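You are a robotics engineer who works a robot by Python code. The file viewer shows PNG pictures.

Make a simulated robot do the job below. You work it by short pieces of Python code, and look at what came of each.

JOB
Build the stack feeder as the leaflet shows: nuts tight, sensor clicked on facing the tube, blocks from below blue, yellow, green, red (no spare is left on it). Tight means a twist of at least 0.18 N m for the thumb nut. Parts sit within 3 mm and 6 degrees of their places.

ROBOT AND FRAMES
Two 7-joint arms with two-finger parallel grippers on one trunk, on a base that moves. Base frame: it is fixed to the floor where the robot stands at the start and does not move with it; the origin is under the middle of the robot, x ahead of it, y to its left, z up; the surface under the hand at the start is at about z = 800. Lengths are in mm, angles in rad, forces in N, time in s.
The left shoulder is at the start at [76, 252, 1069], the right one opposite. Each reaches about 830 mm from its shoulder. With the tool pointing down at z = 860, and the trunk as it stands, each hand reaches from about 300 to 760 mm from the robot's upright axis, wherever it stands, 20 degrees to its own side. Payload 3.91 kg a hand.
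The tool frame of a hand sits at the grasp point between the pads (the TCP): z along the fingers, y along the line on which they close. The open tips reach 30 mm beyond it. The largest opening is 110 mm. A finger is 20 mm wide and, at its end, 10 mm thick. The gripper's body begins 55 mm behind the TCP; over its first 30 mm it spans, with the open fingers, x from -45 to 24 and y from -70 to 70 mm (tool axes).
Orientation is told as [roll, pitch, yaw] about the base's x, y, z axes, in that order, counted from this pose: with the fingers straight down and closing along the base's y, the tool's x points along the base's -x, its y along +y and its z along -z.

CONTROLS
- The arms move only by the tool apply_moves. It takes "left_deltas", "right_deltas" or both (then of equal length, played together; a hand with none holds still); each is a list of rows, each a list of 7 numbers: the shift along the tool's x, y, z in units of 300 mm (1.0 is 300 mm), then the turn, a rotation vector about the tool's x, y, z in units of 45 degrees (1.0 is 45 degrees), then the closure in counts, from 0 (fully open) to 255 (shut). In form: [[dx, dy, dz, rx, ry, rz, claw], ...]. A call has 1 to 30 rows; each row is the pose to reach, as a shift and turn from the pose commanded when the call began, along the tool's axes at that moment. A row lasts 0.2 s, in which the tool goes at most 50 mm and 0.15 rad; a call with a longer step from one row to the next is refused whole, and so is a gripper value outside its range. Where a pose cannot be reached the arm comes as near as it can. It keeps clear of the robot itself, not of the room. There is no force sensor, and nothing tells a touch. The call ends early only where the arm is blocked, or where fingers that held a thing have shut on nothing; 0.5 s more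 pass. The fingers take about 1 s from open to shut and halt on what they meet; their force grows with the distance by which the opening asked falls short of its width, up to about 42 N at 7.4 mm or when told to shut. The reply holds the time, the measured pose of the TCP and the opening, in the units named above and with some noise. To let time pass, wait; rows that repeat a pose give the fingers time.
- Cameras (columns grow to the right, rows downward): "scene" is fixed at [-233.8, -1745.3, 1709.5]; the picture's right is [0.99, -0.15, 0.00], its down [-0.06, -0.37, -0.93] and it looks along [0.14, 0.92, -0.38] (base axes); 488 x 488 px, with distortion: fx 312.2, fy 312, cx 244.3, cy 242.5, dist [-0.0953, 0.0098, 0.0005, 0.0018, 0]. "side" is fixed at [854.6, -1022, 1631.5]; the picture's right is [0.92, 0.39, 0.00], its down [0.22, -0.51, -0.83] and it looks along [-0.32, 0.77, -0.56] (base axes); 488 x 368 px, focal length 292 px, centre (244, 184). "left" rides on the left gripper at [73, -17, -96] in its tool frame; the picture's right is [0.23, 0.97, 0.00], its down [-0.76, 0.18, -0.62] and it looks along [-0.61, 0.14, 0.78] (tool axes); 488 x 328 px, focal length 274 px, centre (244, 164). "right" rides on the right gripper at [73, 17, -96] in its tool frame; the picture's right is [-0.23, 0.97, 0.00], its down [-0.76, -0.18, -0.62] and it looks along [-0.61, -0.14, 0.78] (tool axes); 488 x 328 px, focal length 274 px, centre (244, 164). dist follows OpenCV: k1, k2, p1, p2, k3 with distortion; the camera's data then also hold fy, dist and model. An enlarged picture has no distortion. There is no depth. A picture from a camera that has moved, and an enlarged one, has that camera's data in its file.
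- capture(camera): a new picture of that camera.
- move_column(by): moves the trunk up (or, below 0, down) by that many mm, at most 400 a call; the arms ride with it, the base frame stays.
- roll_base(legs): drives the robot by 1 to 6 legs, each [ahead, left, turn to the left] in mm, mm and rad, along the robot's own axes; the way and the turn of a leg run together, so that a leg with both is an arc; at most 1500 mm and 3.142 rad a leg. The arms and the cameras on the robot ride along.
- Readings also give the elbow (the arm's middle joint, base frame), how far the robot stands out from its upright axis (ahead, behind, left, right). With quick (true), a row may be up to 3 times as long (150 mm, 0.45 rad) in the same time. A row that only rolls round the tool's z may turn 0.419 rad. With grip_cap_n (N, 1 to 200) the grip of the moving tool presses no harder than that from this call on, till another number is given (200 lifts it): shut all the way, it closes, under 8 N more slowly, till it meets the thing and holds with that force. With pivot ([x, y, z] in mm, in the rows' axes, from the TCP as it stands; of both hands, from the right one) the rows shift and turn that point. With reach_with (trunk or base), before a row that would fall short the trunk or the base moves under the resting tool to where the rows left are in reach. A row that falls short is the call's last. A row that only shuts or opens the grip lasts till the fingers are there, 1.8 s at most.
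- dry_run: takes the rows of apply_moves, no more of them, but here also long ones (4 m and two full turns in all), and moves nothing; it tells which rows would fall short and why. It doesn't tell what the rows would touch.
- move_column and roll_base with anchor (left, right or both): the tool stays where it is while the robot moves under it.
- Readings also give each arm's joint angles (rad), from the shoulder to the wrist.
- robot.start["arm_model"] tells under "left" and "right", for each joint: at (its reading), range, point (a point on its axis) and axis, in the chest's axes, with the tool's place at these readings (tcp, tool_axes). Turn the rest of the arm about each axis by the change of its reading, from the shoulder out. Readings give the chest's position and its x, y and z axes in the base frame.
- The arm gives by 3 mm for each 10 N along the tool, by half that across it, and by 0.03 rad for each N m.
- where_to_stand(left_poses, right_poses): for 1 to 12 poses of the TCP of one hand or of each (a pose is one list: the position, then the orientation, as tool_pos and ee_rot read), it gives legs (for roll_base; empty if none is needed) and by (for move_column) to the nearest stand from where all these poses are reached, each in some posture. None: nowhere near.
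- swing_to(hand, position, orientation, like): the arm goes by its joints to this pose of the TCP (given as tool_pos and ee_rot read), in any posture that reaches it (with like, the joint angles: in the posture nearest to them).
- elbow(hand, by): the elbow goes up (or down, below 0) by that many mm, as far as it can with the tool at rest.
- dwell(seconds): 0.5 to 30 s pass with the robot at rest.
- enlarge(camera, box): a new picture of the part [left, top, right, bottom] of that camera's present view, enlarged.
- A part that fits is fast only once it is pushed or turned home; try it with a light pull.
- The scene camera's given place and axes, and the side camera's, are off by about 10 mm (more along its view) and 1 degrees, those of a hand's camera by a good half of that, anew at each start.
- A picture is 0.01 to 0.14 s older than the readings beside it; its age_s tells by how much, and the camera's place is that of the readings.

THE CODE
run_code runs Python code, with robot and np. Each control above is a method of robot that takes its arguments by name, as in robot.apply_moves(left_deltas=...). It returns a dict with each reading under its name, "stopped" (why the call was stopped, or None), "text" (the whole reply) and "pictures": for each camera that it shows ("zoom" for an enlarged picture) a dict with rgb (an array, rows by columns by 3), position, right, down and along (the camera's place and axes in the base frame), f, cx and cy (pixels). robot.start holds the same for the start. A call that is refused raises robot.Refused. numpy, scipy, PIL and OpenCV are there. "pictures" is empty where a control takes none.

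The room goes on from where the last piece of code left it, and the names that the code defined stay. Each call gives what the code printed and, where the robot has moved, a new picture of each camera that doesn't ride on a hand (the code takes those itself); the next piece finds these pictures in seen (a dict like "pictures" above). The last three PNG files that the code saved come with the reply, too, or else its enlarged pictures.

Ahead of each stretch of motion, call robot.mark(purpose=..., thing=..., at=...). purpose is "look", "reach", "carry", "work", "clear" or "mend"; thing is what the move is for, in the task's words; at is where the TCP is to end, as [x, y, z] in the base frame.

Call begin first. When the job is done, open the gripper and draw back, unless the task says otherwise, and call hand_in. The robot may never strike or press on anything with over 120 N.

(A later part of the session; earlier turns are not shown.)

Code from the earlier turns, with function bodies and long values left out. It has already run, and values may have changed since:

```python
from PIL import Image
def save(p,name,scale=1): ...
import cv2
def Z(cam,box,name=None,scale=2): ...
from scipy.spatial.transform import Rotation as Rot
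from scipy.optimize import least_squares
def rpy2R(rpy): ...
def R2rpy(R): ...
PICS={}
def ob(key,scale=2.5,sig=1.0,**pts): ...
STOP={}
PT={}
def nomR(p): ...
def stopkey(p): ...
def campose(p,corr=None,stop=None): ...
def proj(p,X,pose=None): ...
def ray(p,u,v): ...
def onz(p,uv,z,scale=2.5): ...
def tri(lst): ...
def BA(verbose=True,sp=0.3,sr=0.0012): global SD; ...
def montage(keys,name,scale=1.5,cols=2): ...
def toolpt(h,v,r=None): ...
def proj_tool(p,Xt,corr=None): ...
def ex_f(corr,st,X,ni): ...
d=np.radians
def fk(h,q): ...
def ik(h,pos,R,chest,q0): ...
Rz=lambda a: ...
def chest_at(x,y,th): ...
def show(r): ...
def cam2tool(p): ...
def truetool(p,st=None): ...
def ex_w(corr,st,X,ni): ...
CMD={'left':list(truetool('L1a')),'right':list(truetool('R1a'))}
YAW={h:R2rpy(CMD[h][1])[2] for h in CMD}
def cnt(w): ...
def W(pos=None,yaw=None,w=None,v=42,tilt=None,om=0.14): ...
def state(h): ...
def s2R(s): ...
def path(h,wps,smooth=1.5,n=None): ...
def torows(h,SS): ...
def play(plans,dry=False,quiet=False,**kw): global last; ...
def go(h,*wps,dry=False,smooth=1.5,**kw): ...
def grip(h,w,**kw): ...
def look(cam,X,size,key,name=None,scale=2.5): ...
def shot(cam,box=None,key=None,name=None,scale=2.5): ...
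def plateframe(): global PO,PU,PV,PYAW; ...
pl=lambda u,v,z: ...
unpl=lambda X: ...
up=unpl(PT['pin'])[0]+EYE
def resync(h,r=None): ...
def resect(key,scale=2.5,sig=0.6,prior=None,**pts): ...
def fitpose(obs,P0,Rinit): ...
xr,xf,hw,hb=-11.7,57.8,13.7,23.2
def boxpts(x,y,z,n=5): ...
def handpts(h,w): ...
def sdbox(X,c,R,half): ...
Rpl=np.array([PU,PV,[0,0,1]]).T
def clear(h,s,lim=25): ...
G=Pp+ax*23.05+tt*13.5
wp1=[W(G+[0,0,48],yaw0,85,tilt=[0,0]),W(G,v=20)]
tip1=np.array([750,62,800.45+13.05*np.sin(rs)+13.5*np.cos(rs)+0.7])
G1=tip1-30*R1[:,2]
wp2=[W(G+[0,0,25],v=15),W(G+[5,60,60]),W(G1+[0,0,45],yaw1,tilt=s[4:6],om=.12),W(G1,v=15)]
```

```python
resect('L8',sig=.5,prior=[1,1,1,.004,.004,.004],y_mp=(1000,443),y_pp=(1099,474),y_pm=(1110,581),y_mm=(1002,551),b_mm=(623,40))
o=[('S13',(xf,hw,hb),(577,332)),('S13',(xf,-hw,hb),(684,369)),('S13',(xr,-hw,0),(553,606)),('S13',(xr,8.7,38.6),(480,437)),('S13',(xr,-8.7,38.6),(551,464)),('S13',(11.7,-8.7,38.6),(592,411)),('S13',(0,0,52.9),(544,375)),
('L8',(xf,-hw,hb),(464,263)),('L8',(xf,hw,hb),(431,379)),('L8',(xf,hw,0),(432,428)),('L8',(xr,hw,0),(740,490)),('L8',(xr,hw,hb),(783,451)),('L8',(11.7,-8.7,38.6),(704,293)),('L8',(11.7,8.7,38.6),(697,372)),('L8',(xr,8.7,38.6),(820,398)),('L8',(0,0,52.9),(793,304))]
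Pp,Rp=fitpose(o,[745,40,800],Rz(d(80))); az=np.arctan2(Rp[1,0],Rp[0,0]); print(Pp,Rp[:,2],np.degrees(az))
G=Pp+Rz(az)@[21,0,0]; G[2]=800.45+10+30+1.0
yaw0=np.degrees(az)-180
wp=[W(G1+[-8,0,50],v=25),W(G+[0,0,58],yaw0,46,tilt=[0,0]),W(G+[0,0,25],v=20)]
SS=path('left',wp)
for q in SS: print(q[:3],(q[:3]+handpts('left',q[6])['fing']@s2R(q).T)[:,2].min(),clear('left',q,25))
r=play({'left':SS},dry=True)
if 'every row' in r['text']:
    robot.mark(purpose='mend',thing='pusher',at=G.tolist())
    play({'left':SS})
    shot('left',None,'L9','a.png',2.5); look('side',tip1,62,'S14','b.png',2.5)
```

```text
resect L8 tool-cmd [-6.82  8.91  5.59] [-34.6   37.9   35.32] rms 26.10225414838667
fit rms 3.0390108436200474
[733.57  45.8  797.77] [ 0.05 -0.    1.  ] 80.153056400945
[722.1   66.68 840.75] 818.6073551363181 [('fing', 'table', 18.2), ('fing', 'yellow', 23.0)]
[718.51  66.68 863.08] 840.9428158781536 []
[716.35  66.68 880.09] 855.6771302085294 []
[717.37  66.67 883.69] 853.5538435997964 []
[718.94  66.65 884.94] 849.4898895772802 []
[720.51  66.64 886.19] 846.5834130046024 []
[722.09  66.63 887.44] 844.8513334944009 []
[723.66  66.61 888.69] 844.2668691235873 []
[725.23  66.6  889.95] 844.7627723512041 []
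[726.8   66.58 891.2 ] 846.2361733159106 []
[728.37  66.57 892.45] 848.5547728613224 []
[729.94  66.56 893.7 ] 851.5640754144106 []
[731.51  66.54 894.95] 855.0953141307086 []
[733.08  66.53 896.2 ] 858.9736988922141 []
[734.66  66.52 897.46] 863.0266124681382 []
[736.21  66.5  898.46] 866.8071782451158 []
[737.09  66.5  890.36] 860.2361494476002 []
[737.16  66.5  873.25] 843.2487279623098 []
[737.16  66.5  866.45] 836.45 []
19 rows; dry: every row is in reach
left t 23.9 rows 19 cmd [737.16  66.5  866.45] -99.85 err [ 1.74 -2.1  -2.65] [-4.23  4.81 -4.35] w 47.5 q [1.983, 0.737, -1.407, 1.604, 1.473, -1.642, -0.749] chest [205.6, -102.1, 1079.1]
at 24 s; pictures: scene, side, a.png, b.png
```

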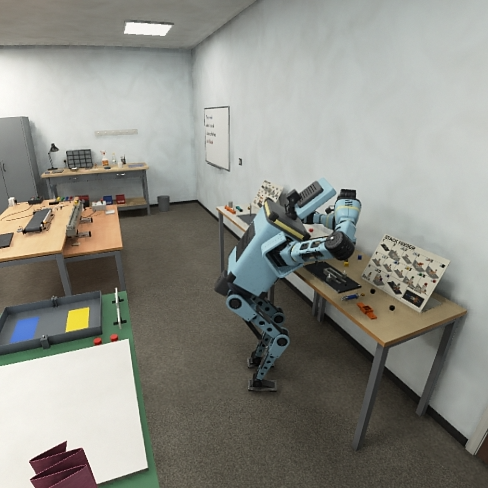

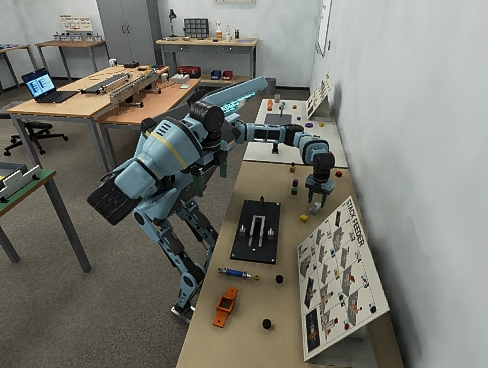

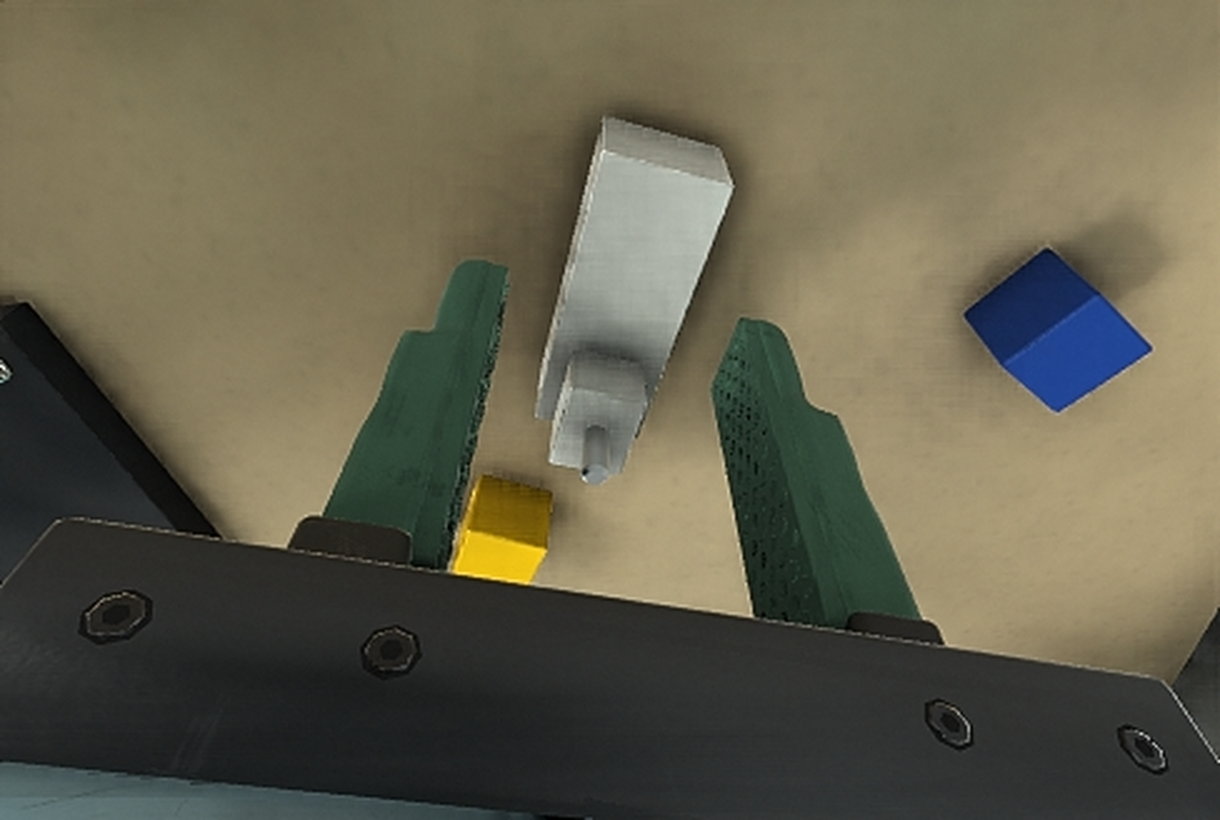

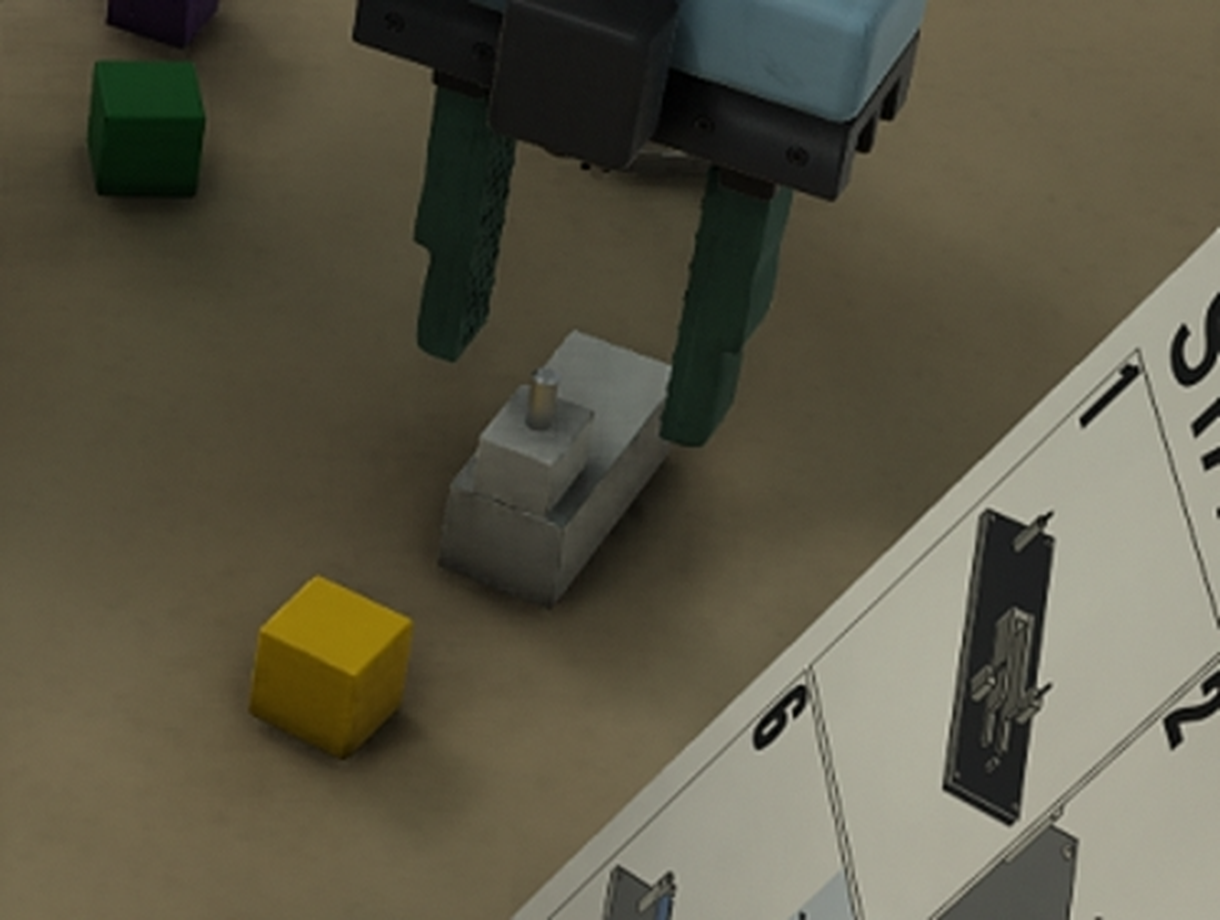

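```python
resect('L9',sig=.5,prior=[1.5,1.5,1.5,.004,.004,.004],b_mp=(1097,292),b_mm=(1003,367),b_pm=(1059,412),b_pp=(1153,348),y_pp=(548,548),y_mp=(468,530))
print(PICS['L9']['given'][0]-CMD['left'][0])
o=[q for q in o if q[0]=='S13']+[('L9',(xf,hw,hb),(600,150)),('L9',(xf,-hw,hb),(735,186)),('L9',(xf,hw,0),(604,116)),('L9',(xf,-hw,0),(721,148)),('L9',(xr,hw,hb),(535,416)),('L9',(xr,8.7,38.6),(549,462)),('L9',(xr,-8.7,38.6),(622,474)),('L9',(0,0,52.9),(595,475))]
Pp,Rp=fitpose(o,[745,40,800],Rz(d(80))); az=np.arctan2(Rp[1,0],Rp[0,0]); print(Pp,Rp[:,2],np.degrees(az))
P,R=truetool('L9'); print('in tool',R.T@(Pp-P),np.degrees(R2rpy(R)))
print([proj('S14',P+R@np.array(v))*2.5 for v in [(-10,-23.9,30),(10,-23.9,30),(-10,23.9,30)]])
```

```text
resect L9 tool-cmd [ 1.24 -1.45 -1.09] [ 0.22 -0.56  0.  ] rms 0.5360551920923177
[ 0.83 -1.31 -0.76]
fit rms 0.5629293576903067
[736.09  40.   800.83] [-0.01  0.    1.  ] 78.82089540539981
in tool [-25.1    1.97  64.52] [  0.03   0.02 -99.85]
[array([453.85, 366.62]), array([487.39, 322.29]), array([653.97, 437.55])]
at 24 s; pictures: none, as the robot has not moved
```

```python
def rebase(h,dp,dr):
    P,R=CMD[h]; dr=np.array(dr)/1000.; CMD[h]=[P+np.array(dp),Rot.from_rotvec(dr).as_matrix()@R]; YAW[h]+=dr[2]
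rebase('left',[1.2,-1.2,-1.2],[-1.5,4,-2.5])
G=Pp+Rz(az)@[21,0,0]; G[2]=800.45+9.5+30
yaw0=np.degrees(az)-180
robot.mark(purpose='mend',thing='pusher',at=G.tolist())
go('left',W(G+[0,0,14],yaw0,tilt=[0,0],v=15),W(G,v=15))
grip('left',0)
shot('left',None,'L10','a.png',2.5)
T=pl(up+21,0,39.5)
robot.mark(purpose='carry',thing='pusher',at=(T+[0,0,18]).tolist())
go('left',W(G+[0,0,40],v=18))
shot('left',None,'L11','b.png',2.5)
```

```text
left t 25.1 rows 4 cmd [740.16  60.6  839.95] -101.18 err [-1.26  1.1  -0.05] [-3.71 -3.35  4.91] w 47.5 q [1.941, 0.728, -1.419, 1.6, 1.433, -1.597, -0.761] chest [205.5, -102.1, 1079.1]
left t 25.8 rows 1 cmd [740.16  60.6  839.95] -101.18 err [-1.36  1.1  -0.15] [-3.71 -3.35  4.91] w 26.5 q [1.941, 0.728, -1.417, 1.6, 1.431, -1.597, -0.761] chest [205.5, -102.1, 1079.1]
left t 27.1 rows 4 cmd [740.16  60.6  879.95] -101.18 err [-0.56 -0.1  -1.55] [-3.71 -3.35  4.91] w 26.5 q [2.004, 0.726, -1.398, 1.604, 1.482, -1.66, -0.754] chest [205.1, -102.4, 1080.7]
at 27 s; pictures: scene, side, a.png, b.png
```

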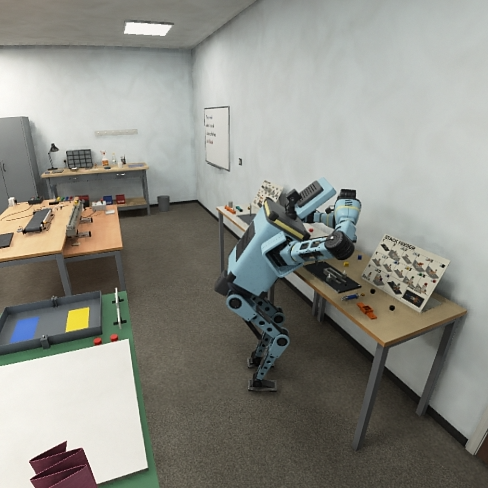

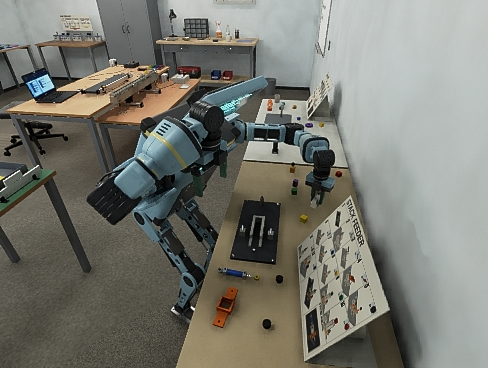

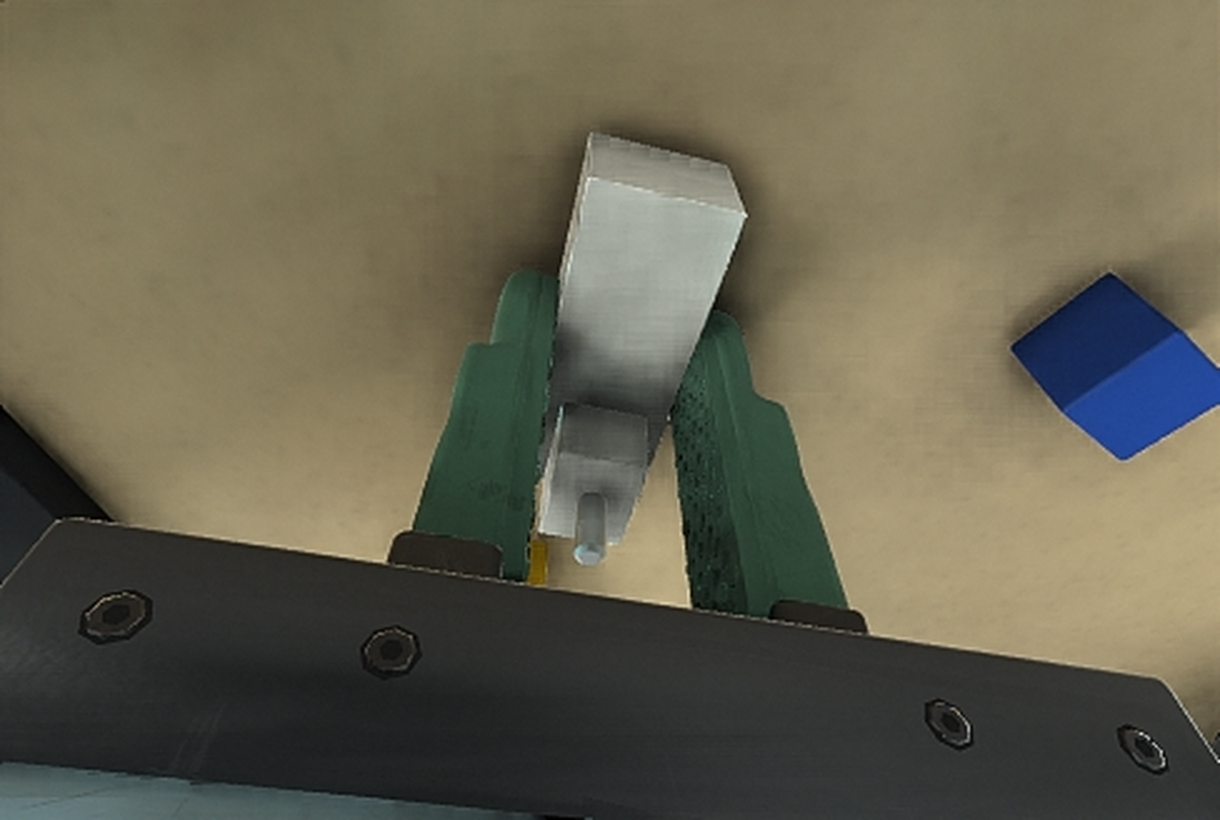

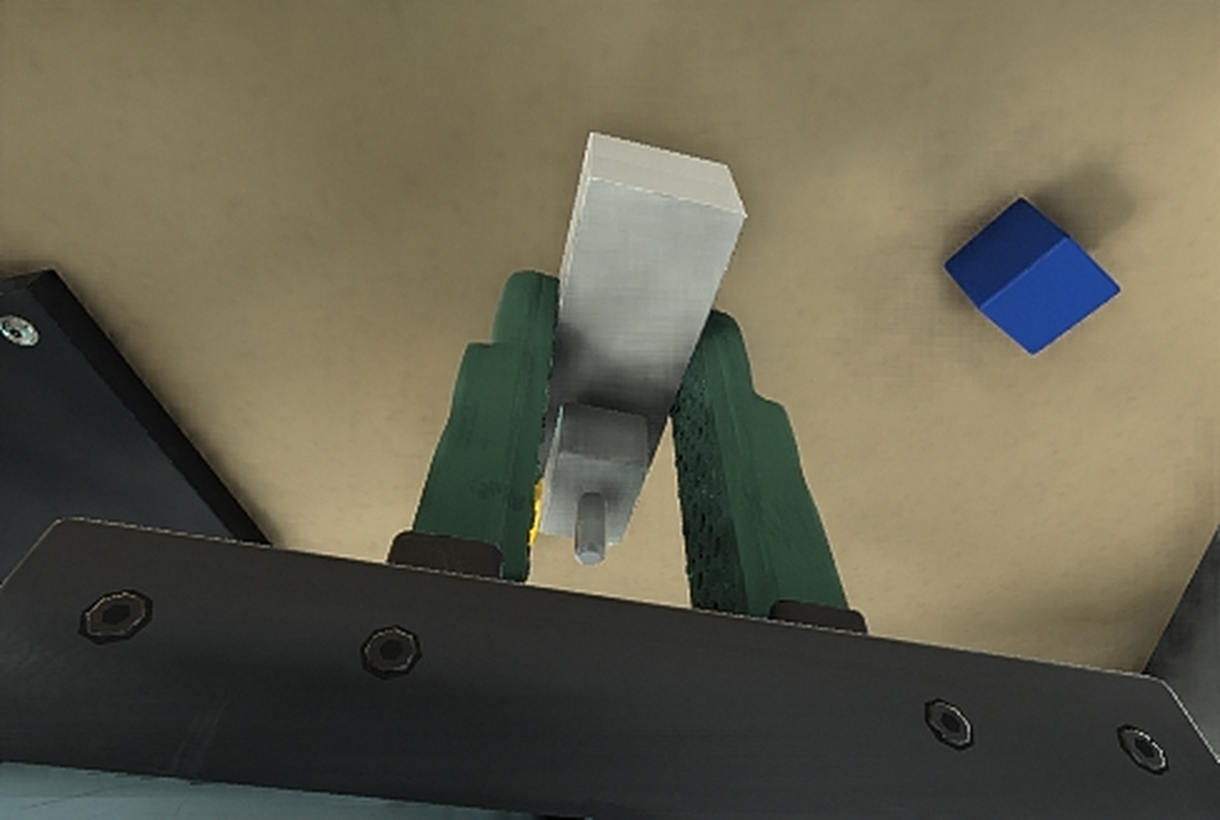

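```python
go('left',W([700,10,915],-135,om=.13),W(T+[0,0,58],PYAW-270,om=.13),W(T+[0,0,31.5],v=14))
shot('left',None,'L12','a.png'); look('side',pl(-45,0,30),62,'S15','b.png'); look('scene',pl(-45,0,30),40,'C8','c.png',2.5)
```

```text
left t 32.3 rows 25 cmd [ 546.69 -155.2   882.15] -255.55 err [-0.29  1.1   0.25] [0.   0.   2.01] w 26.5 q [2.021, 0.241, -1.463, 1.923, 1.503, -1.684, -2.644] chest [205.3, -101.9, 1081.4]
at 32 s; pictures: scene, side, a.png, b.png, c.png
```

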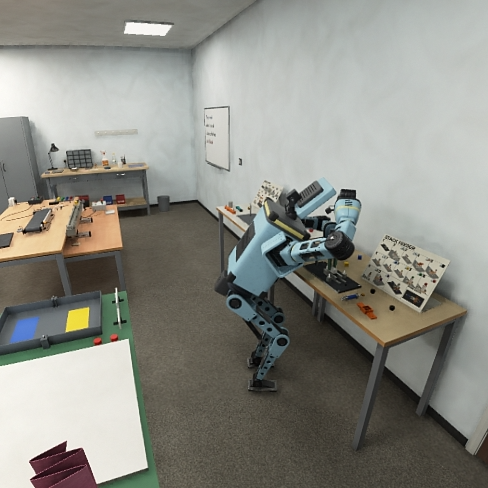

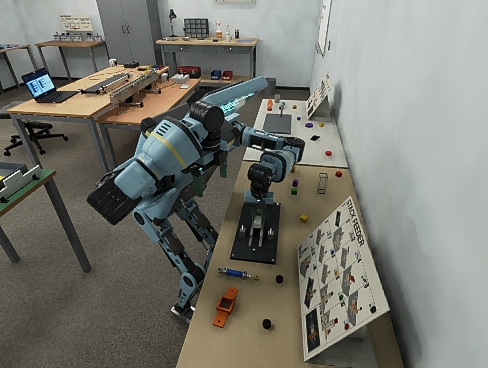

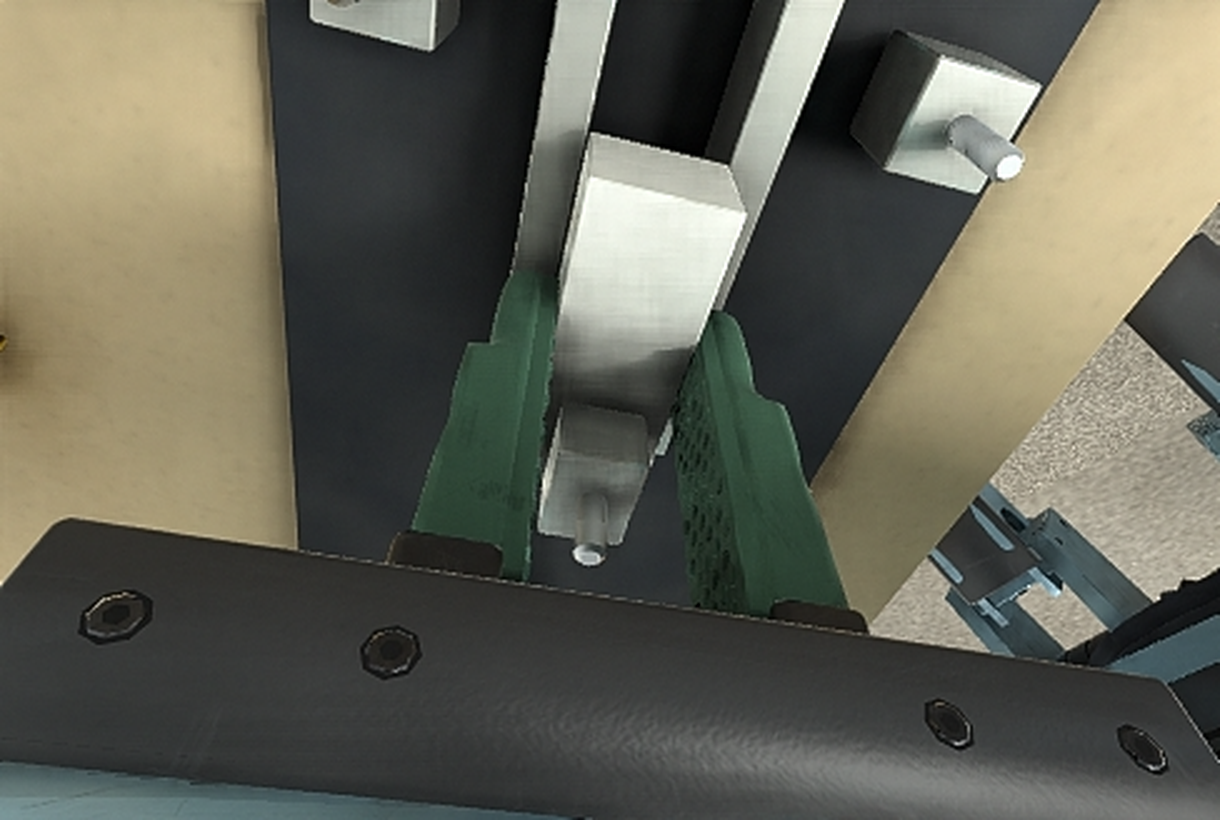

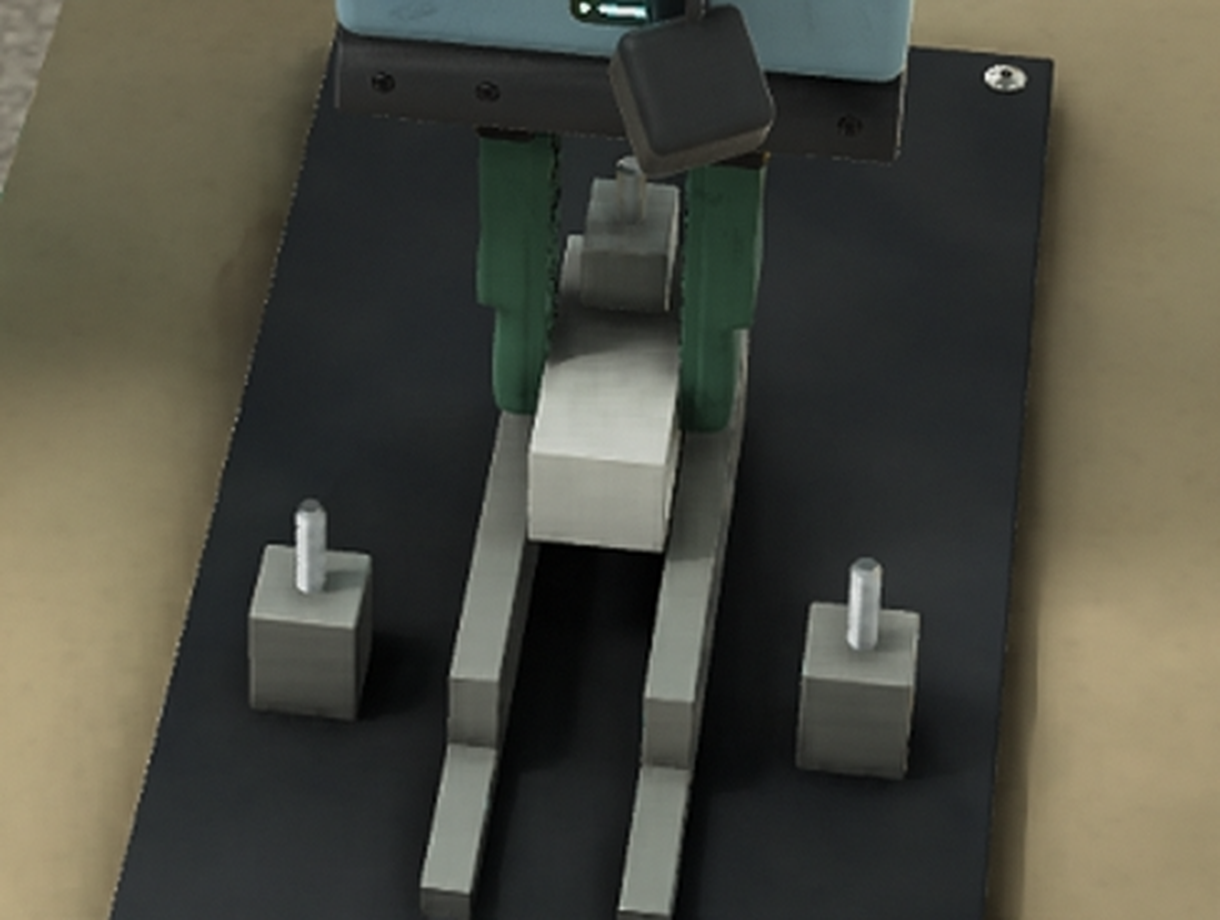

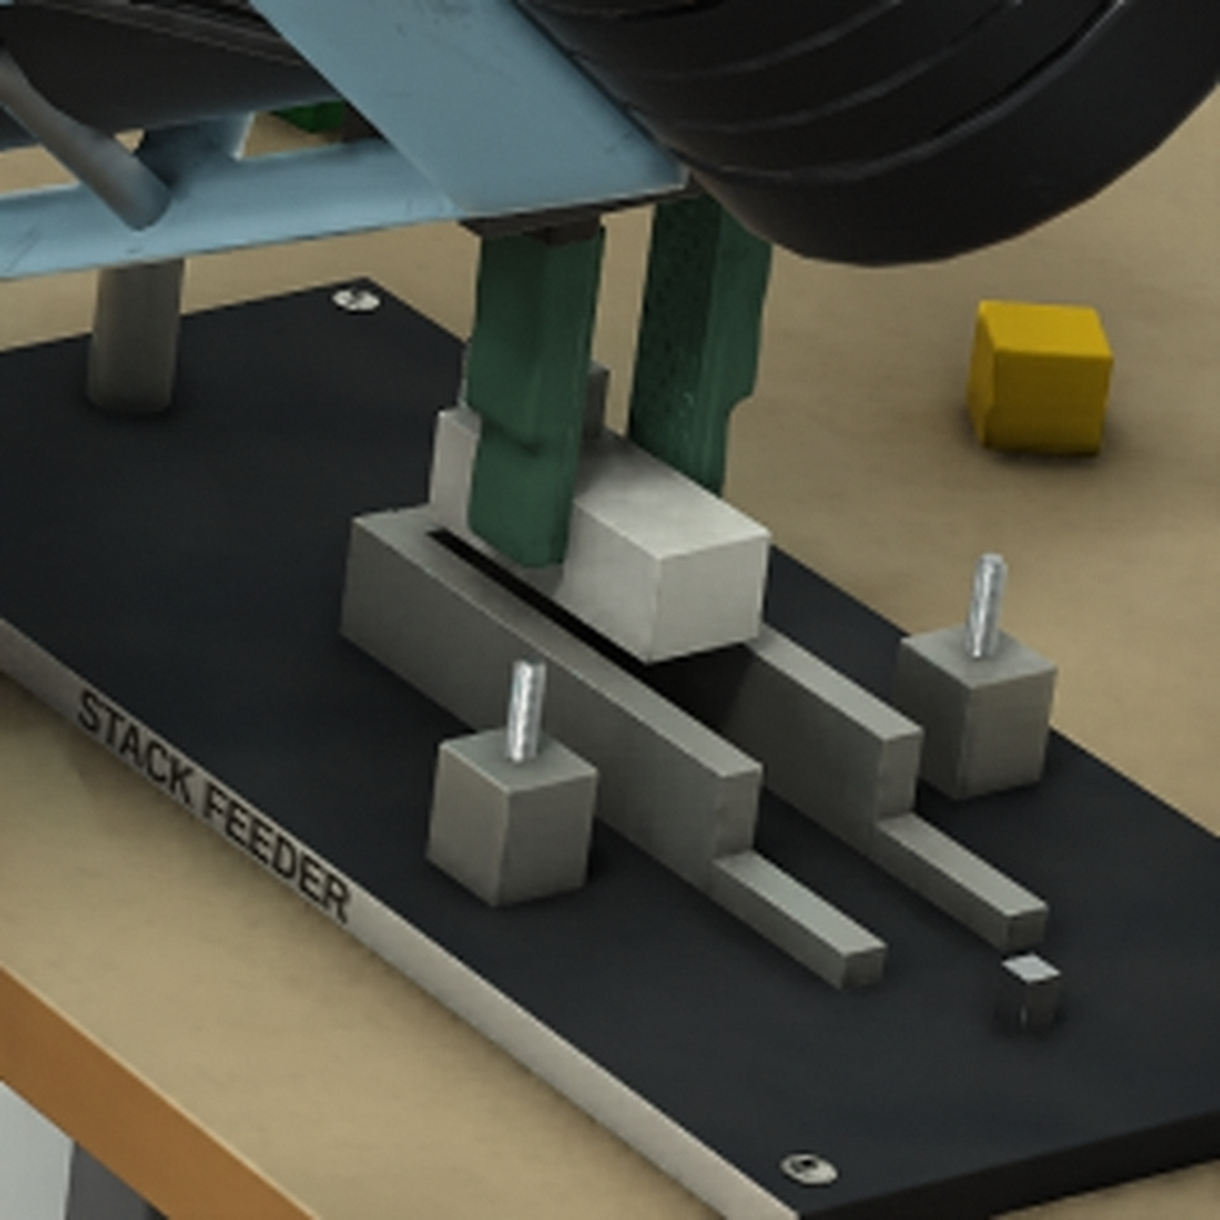

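```python
from scipy.ndimage import map_coordinates, gaussian_filter
def boxedges(x,y,z,which='tvb'):
    E=[]
    for zz,c in ((z[1],'t'),(z[0],'b')):
        if c in which: E+=[((x[0],y[0],zz),(x[1],y[0],zz)),((x[1],y[0],zz),(x[1],y[1],zz)),((x[1],y[1],zz),(x[0],y[1],zz)),((x[0],y[1],zz),(x[0],y[0],zz))]
    if 'v' in which: E+=[((a,b,z[0]),(a,b,z[1])) for a in x for b in y]
    return E
def circ(c,r,n=24,a0=0,a1=360):
    a=np.radians(np.linspace(a0,a1,n+1)); Q=np.array(c)+np.c_[r*np.cos(a),r*np.sin(a),0*a]; return list(zip(Q[:-1],Q[1:]))
def samples(E,step=2.):
    X=[];D=[]
    for a,b in E:
        a=np.array(a,float);b=np.array(b,float);L=np.linalg.norm(b-a);n=max(1,int(L/step))
        for t in (np.arange(n)+.5)/n: X.append(a+t*(b-a));D.append((b-a)/L)
    return np.array(X),np.array(D)
def findedges(key,Xw,Dw,search=4,thr=6):
    p=PICS[key]
    if '_g' not in p: p['_g']=[gaussian_filter(p['rgb'][...,c].astype(float),0.7) for c in range(3)]
    uv=proj(p,Xw); t=proj(p,Xw+Dw*.1)-uv; t/=np.linalg.norm(t,axis=1)[:,None]+1e-12; nn=np.c_[-t[:,1],t[:,0]]
    s=np.arange(-search-1,search+1.01,.25); Q=uv[:,None]+s[None,:,None]*nn[:,None]
    I=np.stack([map_coordinates(g,[Q[...,1]-.5,Q[...,0]-.5],order=1,mode='nearest') for g in p['_g']],-1)
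    g=np.sqrt(((I[:,8:]-I[:,:-8])**2).mean(-1))/2; ss=s[4:-4]; j=g.argmax(1); H,Wd=p['rgb'].shape[:2]
    ok=(j>0)&(j<len(ss)-1)&(g.max(1)>thr)&(uv[:,0]>3)&(uv[:,0]<Wd-3)&(uv[:,1]>3)&(uv[:,1]<H-3)
    jj=np.clip(j,1,len(ss)-2);i=np.arange(len(j)); a,b,c=g[i,jj-1],g[i,jj],g[i,jj+1]
    off=ss[jj]+.25*.5*(a-c)/np.minimum(a-2*b+c,-1e-9)
    return ok,uv+off[:,None]*nn,nn
PE=boxedges((-233.6,124),(-84.3,84.3),(0,0),'t')+[((-96.2,s*24.4,26.4),(21.7,s*24.4,26.4)) for s in(1,-1)]+[((-85.2,s*14.35,26.4),(21.7,s*14.35,26.4)) for s in(1,-1)]+[((-96.2,-24.4,26.4),(-96.2,24.4,26.4)),((-85.2,-14.3,26.4),(-85.2,14.3,26.4))]
for s in (1,-1): PE+=[((21.7,s*14.35,26.4),(21.7,s*24.4,26.4)),((21.7,s*14.35,8),(61.8,s*14.35,8)),((21.7,s*24.4,8),(61.8,s*24.4,8)),((61.8,s*14.35,8),(61.8,s*24.4,8))]+boxedges((-10.9,10.9),(s*55.55-10.9,s*55.55+10.9),(0,26.4),'t')
PE+=boxedges((80.9,88.9),(-4,4),(0,12.1),'t')
def xf_(E,P,R): return [(P+R@np.array(a,float),P+R@np.array(b,float)) for a,b in E]
def overlay(key,name,*Es,scale=2.5):
    p=PICS[key]; im=cv2.resize(p['rgb'],None,fx=scale,fy=scale,interpolation=cv2.INTER_CUBIC)
    for E,col in zip(Es,[(255,0,0),(0,255,255),(255,255,0),(255,0,255)]):
        for a,b in E:
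            q=(proj(p,np.array([a,b]))*scale-.5)*16
            if np.abs(q).max()<1e6: cv2.line(im,tuple(int(x) for x in q[0]),tuple(int(x) for x in q[1]),col,1,cv2.LINE_AA,4)
    Image.fromarray(im).save(name)
def eresect(keys,E=None,searches=(6,3,2),prior=(1.2,1.2,1.2,.004,.004,.004)):
    Xw,Dw=samples(E or xf_(PE,PO,Rpl)); sk=stopkey(PICS[keys[0]]); pr=np.array(prior)
    for se in searches:
        M=[(k,)+findedges(k,Xw,Dw,se*max(1,PICS[k]['f']/400)) for k in keys]
        def f(s):
            r=np.concatenate([((proj(k,Xw[ok],campose(PICS[k],None,{sk:s}))-m[ok])*nn[ok]).sum(1) for k,ok,m,nn in M]); c=se/6
            return np.concatenate([np.sign(r)*c*np.sqrt(np.log1p((r/c)**2))/0.6,s/pr])
        sol=least_squares(f,STOP.get(sk,np.zeros(6)),x_scale=pr); STOP[sk]=sol.x
    P,R=truetool(keys[0]); print('eresect',keys,'tool-cmd',P-PICS[keys[0]]['cmd'][0],sol.x[3:]*1000,'n',len(sol.fun)-6,'med',np.median(np.abs(sol.fun[:-6]))*.6)
eresect(['L12'])
for k,pts in (('S15',dict(W_no=(450,678),W_ni=(500,682),W_fi=(644,697),W_fo=(694,701),stud_n=(311,507),stud_f=(867,565))),('C8',dict(U_nL=(355,518),W_no=(722,777),W_ni=(761,768),W_fi=(884,741),W_fo=(921,733),Ui_nL=(425,533))),('L12',dict(stud_n=(1010,167)))):
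    print(k,[np.array(uv)-proj(k,PT[n])*2.5 for n,uv in pts.items()])
o=[('S15',(xf,-hw,hb),(528,454)),('S15',(xf,hw,hb),(664,464)),('S15',(xf,-hw,0),(529,541)),('S15',(xf,hw,0),(663,551)),('S15',(xr,-hw,hb),(567,236)),('S15',(xr,-8.7,38.6),(593,180)),('S15',(xr,8.7,38.6),(679,186)),
('C8',(xf,-hw,hb),(659,558)),('C8',(xf,hw,hb),(770,532)),('C8',(xf,-hw,0),(647,662)),('C8',(xf,hw,0),(758,637)),('C8',(xr,-hw,hb),(440,412))]
o2=[('L12',(xf,hw,hb),(587,177)),('L12',(xf,-hw,hb),(747,215)),('L12',(xf,hw,0),(591,132)),('L12',(xf,-hw,0),(728,166)),('L12',(0,0,52.9),(589,553))]
def rel(Pp,Rp): print('  plate frame',unpl(Pp),'rot deg',np.degrees(Rot.from_matrix(Rpl.T@Rp).as_rotvec()))
for oo in (o,o+o2):
    Pp,Rp=fitpose(oo,pl(up,0,31),Rpl); rel(Pp,Rp)
print(up)
PUE=boxedges((xr,xf),(-hw,hw),(0,hb))+boxedges((xr,11.7),(-8.7,8.7),(hb,38.6),'t')+circ((0,0,52.9),2.2,12)
for k,n in (('L12','a.png'),('S15','b.png')): overlay(k,n,xf_(PE,PO,Rpl),xf_(PUE,Pp,Rp))
```

```text
eresect ['L12'] tool-cmd [-0.22  1.3  -0.95] [ 1.5  -0.02  5.46] n 335 med 0.1679756186755511
S15 [array([-0.45,  0.84]), array([0.43, 0.36]), array([-0.12, -0.72]), array([-1.53, -1.23]), array([-0.27,  0.28]), array([ 2.79, -0.29])]
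C8 [array([ 2.9 , -3.26]), array([-0.67, -1.62]), array([-2.16, -0.52]), array([ 0.97, -0.37]), array([-3.1 ,  2.03]), array([-0.61, -2.55])]
L12 [array([-0.24, -0.99])]
fit rms 0.47031821222745407
  plate frame [-73.77   0.13  31.32] rot deg [0.86 0.28 0.14]
fit rms 0.6311839541818485
  plate frame [-74.03   0.01  30.83] rot deg [0.26 0.06 0.33]
-72.22307050082145
at 32 s; pictures: a.png, b.png
```

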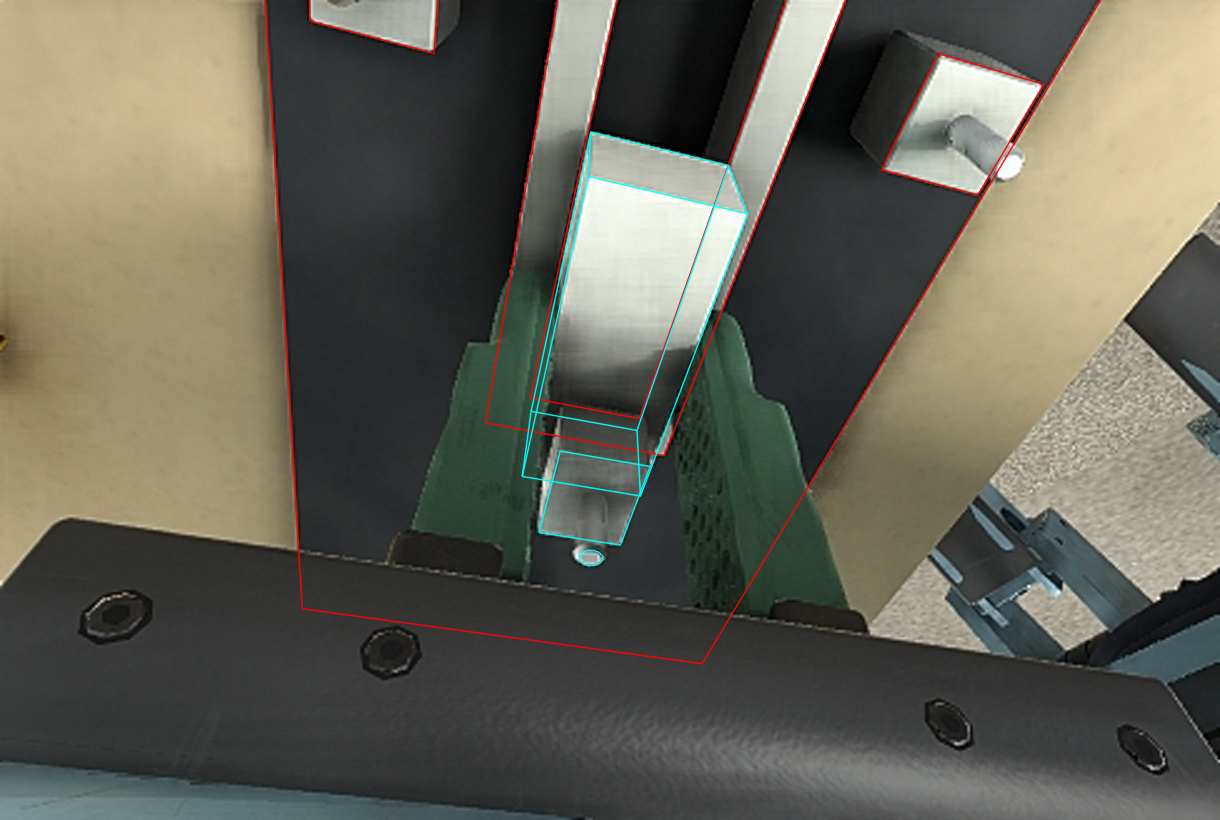

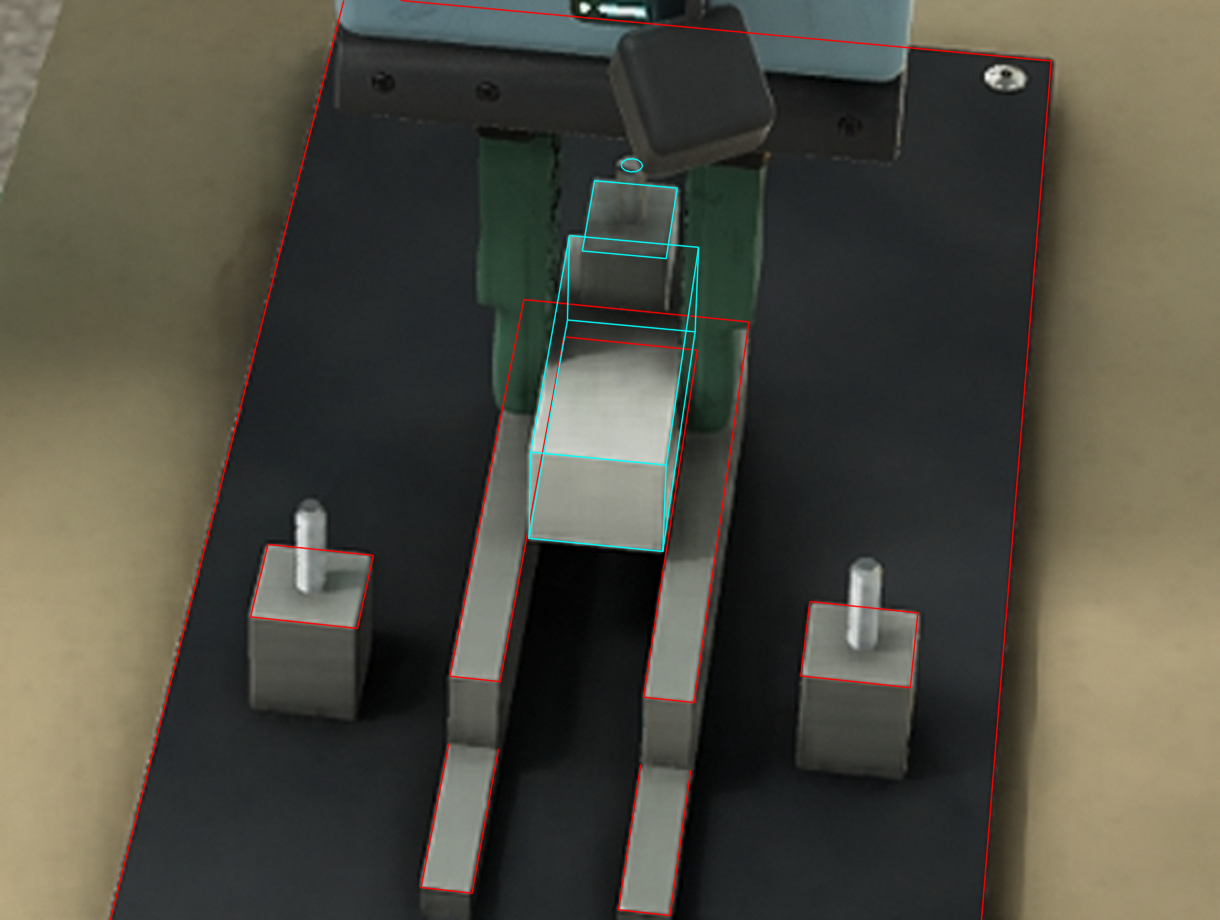

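```python
def cpos(h): return CMD[h][0].copy()
def cyaw(h): return np.degrees(YAW[h])
def efit(keys,E,P0,Rinit,searches=(6,3,2),pri=(3,3,3,.02,.02,.02),step=1.5,verbose=True):
    Xm,Dm=samples(E,step); x=np.zeros(6); pr=np.array(pri)
    def pose(x): return P0+x[:3],Rot.from_rotvec(x[3:]).as_matrix()@Rinit
    for se in searches:
        P,R=pose(x); M=[(k,)+findedges(k,P+Xm@R.T,Dm@R.T,se) for k in keys]
        def f(x):
            P,R=pose(x); Xw=P+Xm@R.T; c=se/6
            r=np.concatenate([((proj(k,Xw[ok])-m[ok])*nn[ok]).sum(1) for k,ok,m,nn in M])
            return np.concatenate([np.sign(r)*c*np.sqrt(np.log1p((r/c)**2))/0.6,x/pr])
        sol=least_squares(f,x,x_scale=pr); x=sol.x
    if verbose: print('efit n',len(sol.fun)-6,'med',np.median(np.abs(sol.fun[:-6]))*.6,'shift',x[:3])
    return pose(x)
P0=cpos('left'); dl=PU*1.8-PV*0.1
go('left',W(P0+dl+[0,0,-1.5],cyaw('left')-0.3,v=3),W(P0+dl+[0,0,-12.3],v=4))
shot('left',None,'L13'); look('side',pl(-45,0,30),62,'S16'); look('scene',pl(-45,0,30),40,'C9')
eresect(['L13'])
Pq,Rq=efit(['L13','S16','C9'],PUE,Pp+dl+[0,0,-12.3],Rpl); rel(Pq,Rq)
for k,n in (('L13','a.png'),('C9','b.png')): overlay(k,n,xf_(PE,PO,Rpl),xf_(PUE,Pq,Rq))
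```

```text
left t 33.6 rows 5 cmd [ 547.05 -156.97  869.85] -255.85 err [-1.55 -0.13 -0.95] [ 0.97  0.24 -0.75] w 26.5 q [2.0, 0.237, -1.478, 1.916, 1.477, -1.67, -2.655] chest [205.3, -101.9, 1081.4]
eresect ['L13'] tool-cmd [-0.38  1.12 -0.57] [ 0.48 -1.01  2.44] n 327 med 0.1551010922498866
efit n 635 med 0.39455663876623687 shift [-2.   -0.81  0.85]
  plate frame [-71.95  -2.22  19.38] rot deg [-2.82  0.29  0.99]
at 34 s; pictures: scene, side, a.png, b.png
```

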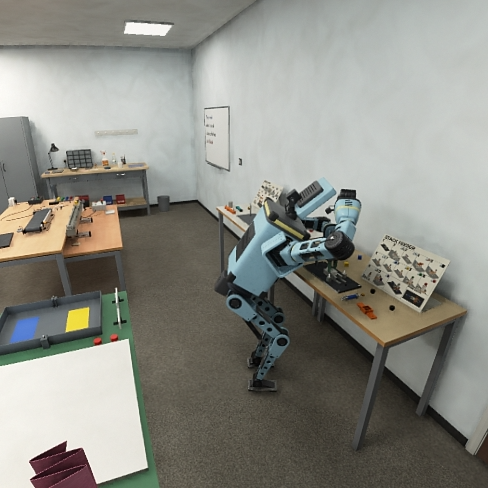

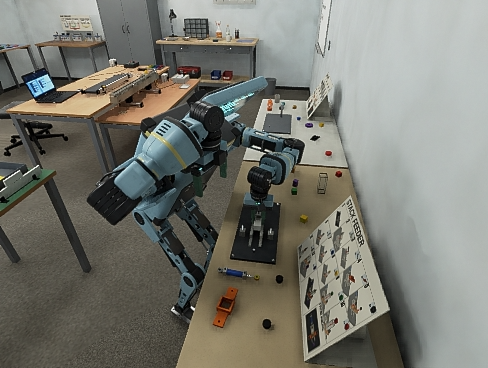

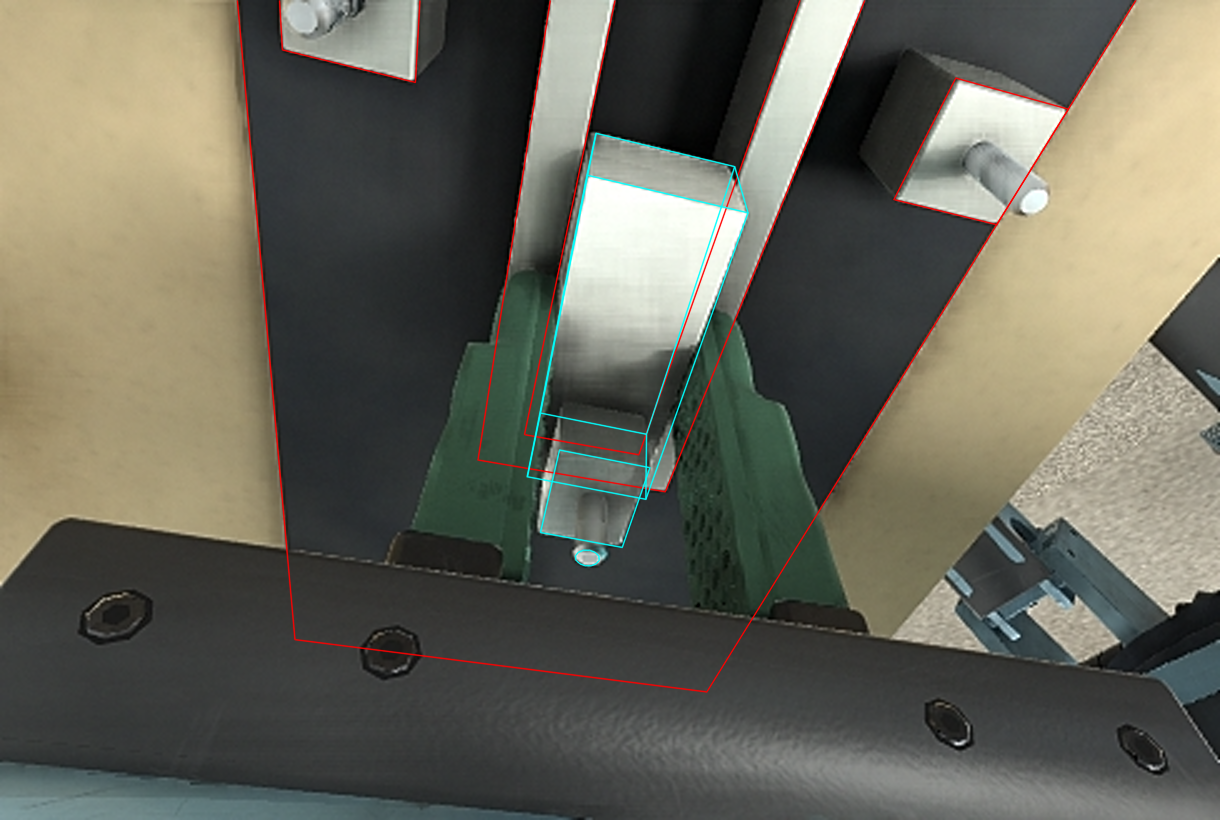

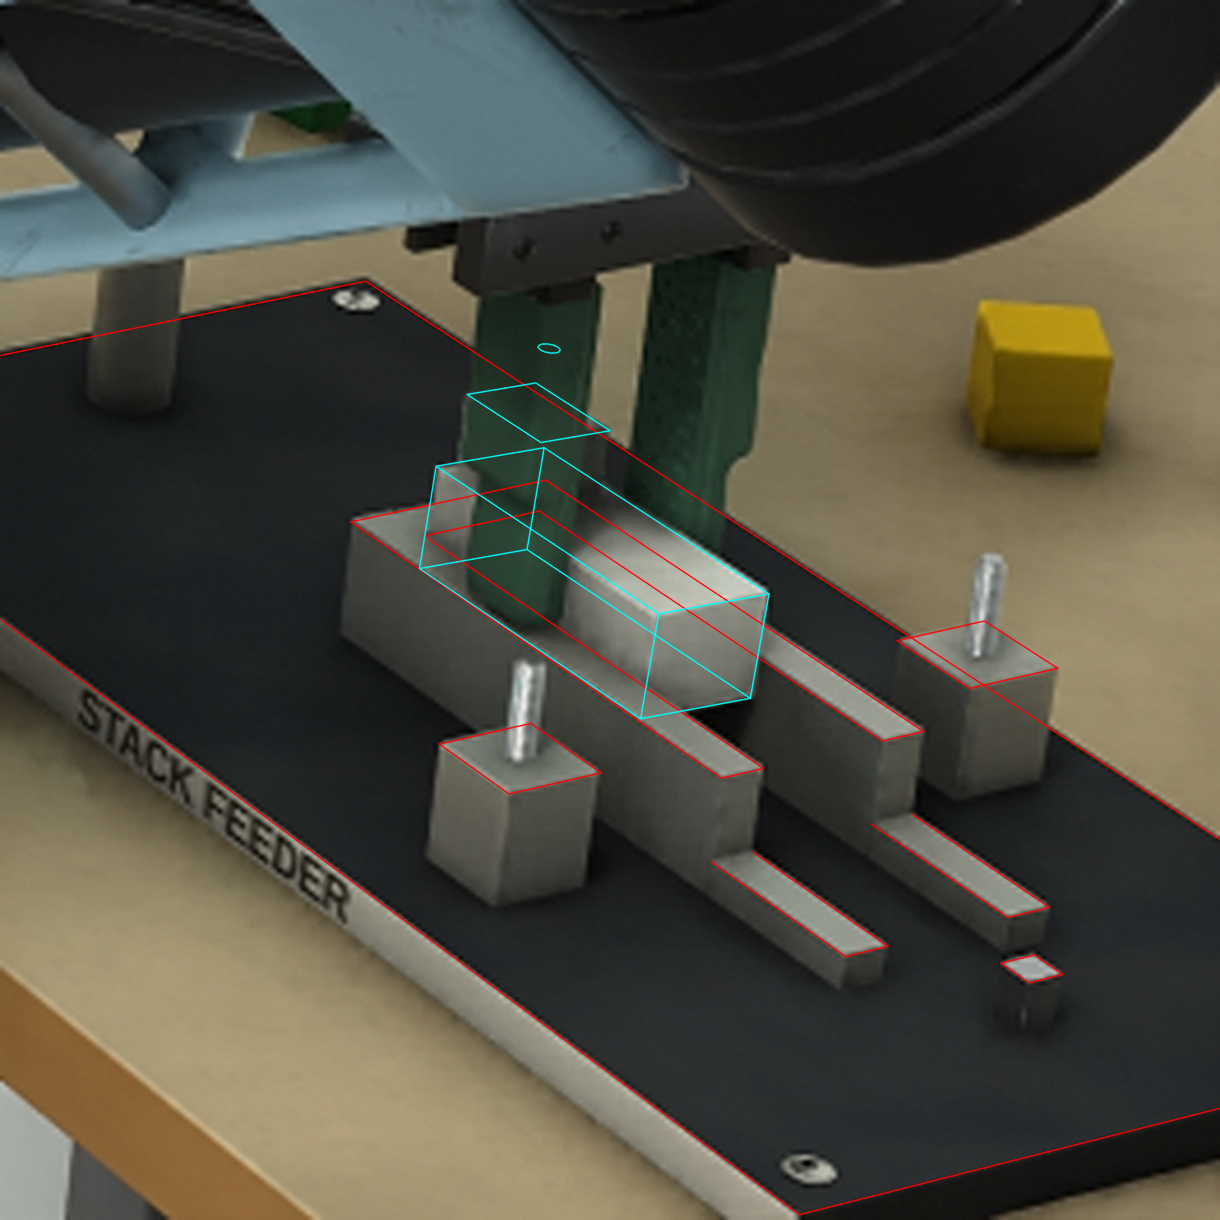

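```python
robot.mark(purpose='clear',thing='pusher',at=(cpos('left')+[0,0,60]).tolist())
grip('left',40)
shot('left',None,'L14'); look('side',pl(-45,0,30),62,'S17'); look('scene',pl(-45,0,30),40,'C10'); look('left',pl(-62,0,40),110,'L14z')
eresect(['L14'])
for k,n in (('L14','a.png'),('L14z','b.png'),('S17','c.png')): overlay(k,n,xf_(PE,PO,Rpl),xf_(PUE,pl(up,0,0),Rpl))
```

```text
left t 34.2 rows 1 cmd [ 547.05 -156.97  869.85] -255.85 err [-1.55 -0.03 -1.05] [ 0.97  0.24 -0.75] w 39.6 q [2.0, 0.237, -1.478, 1.916, 1.477, -1.67, -2.655] chest [205.3, -101.9, 1081.5]
eresect ['L14'] tool-cmd [-0.3   1.18 -0.61] [-0.1  -0.46  2.4 ] n 376 med 0.16287504654800158
at 34 s; pictures: scene, side, a.png, b.png, c.png
```

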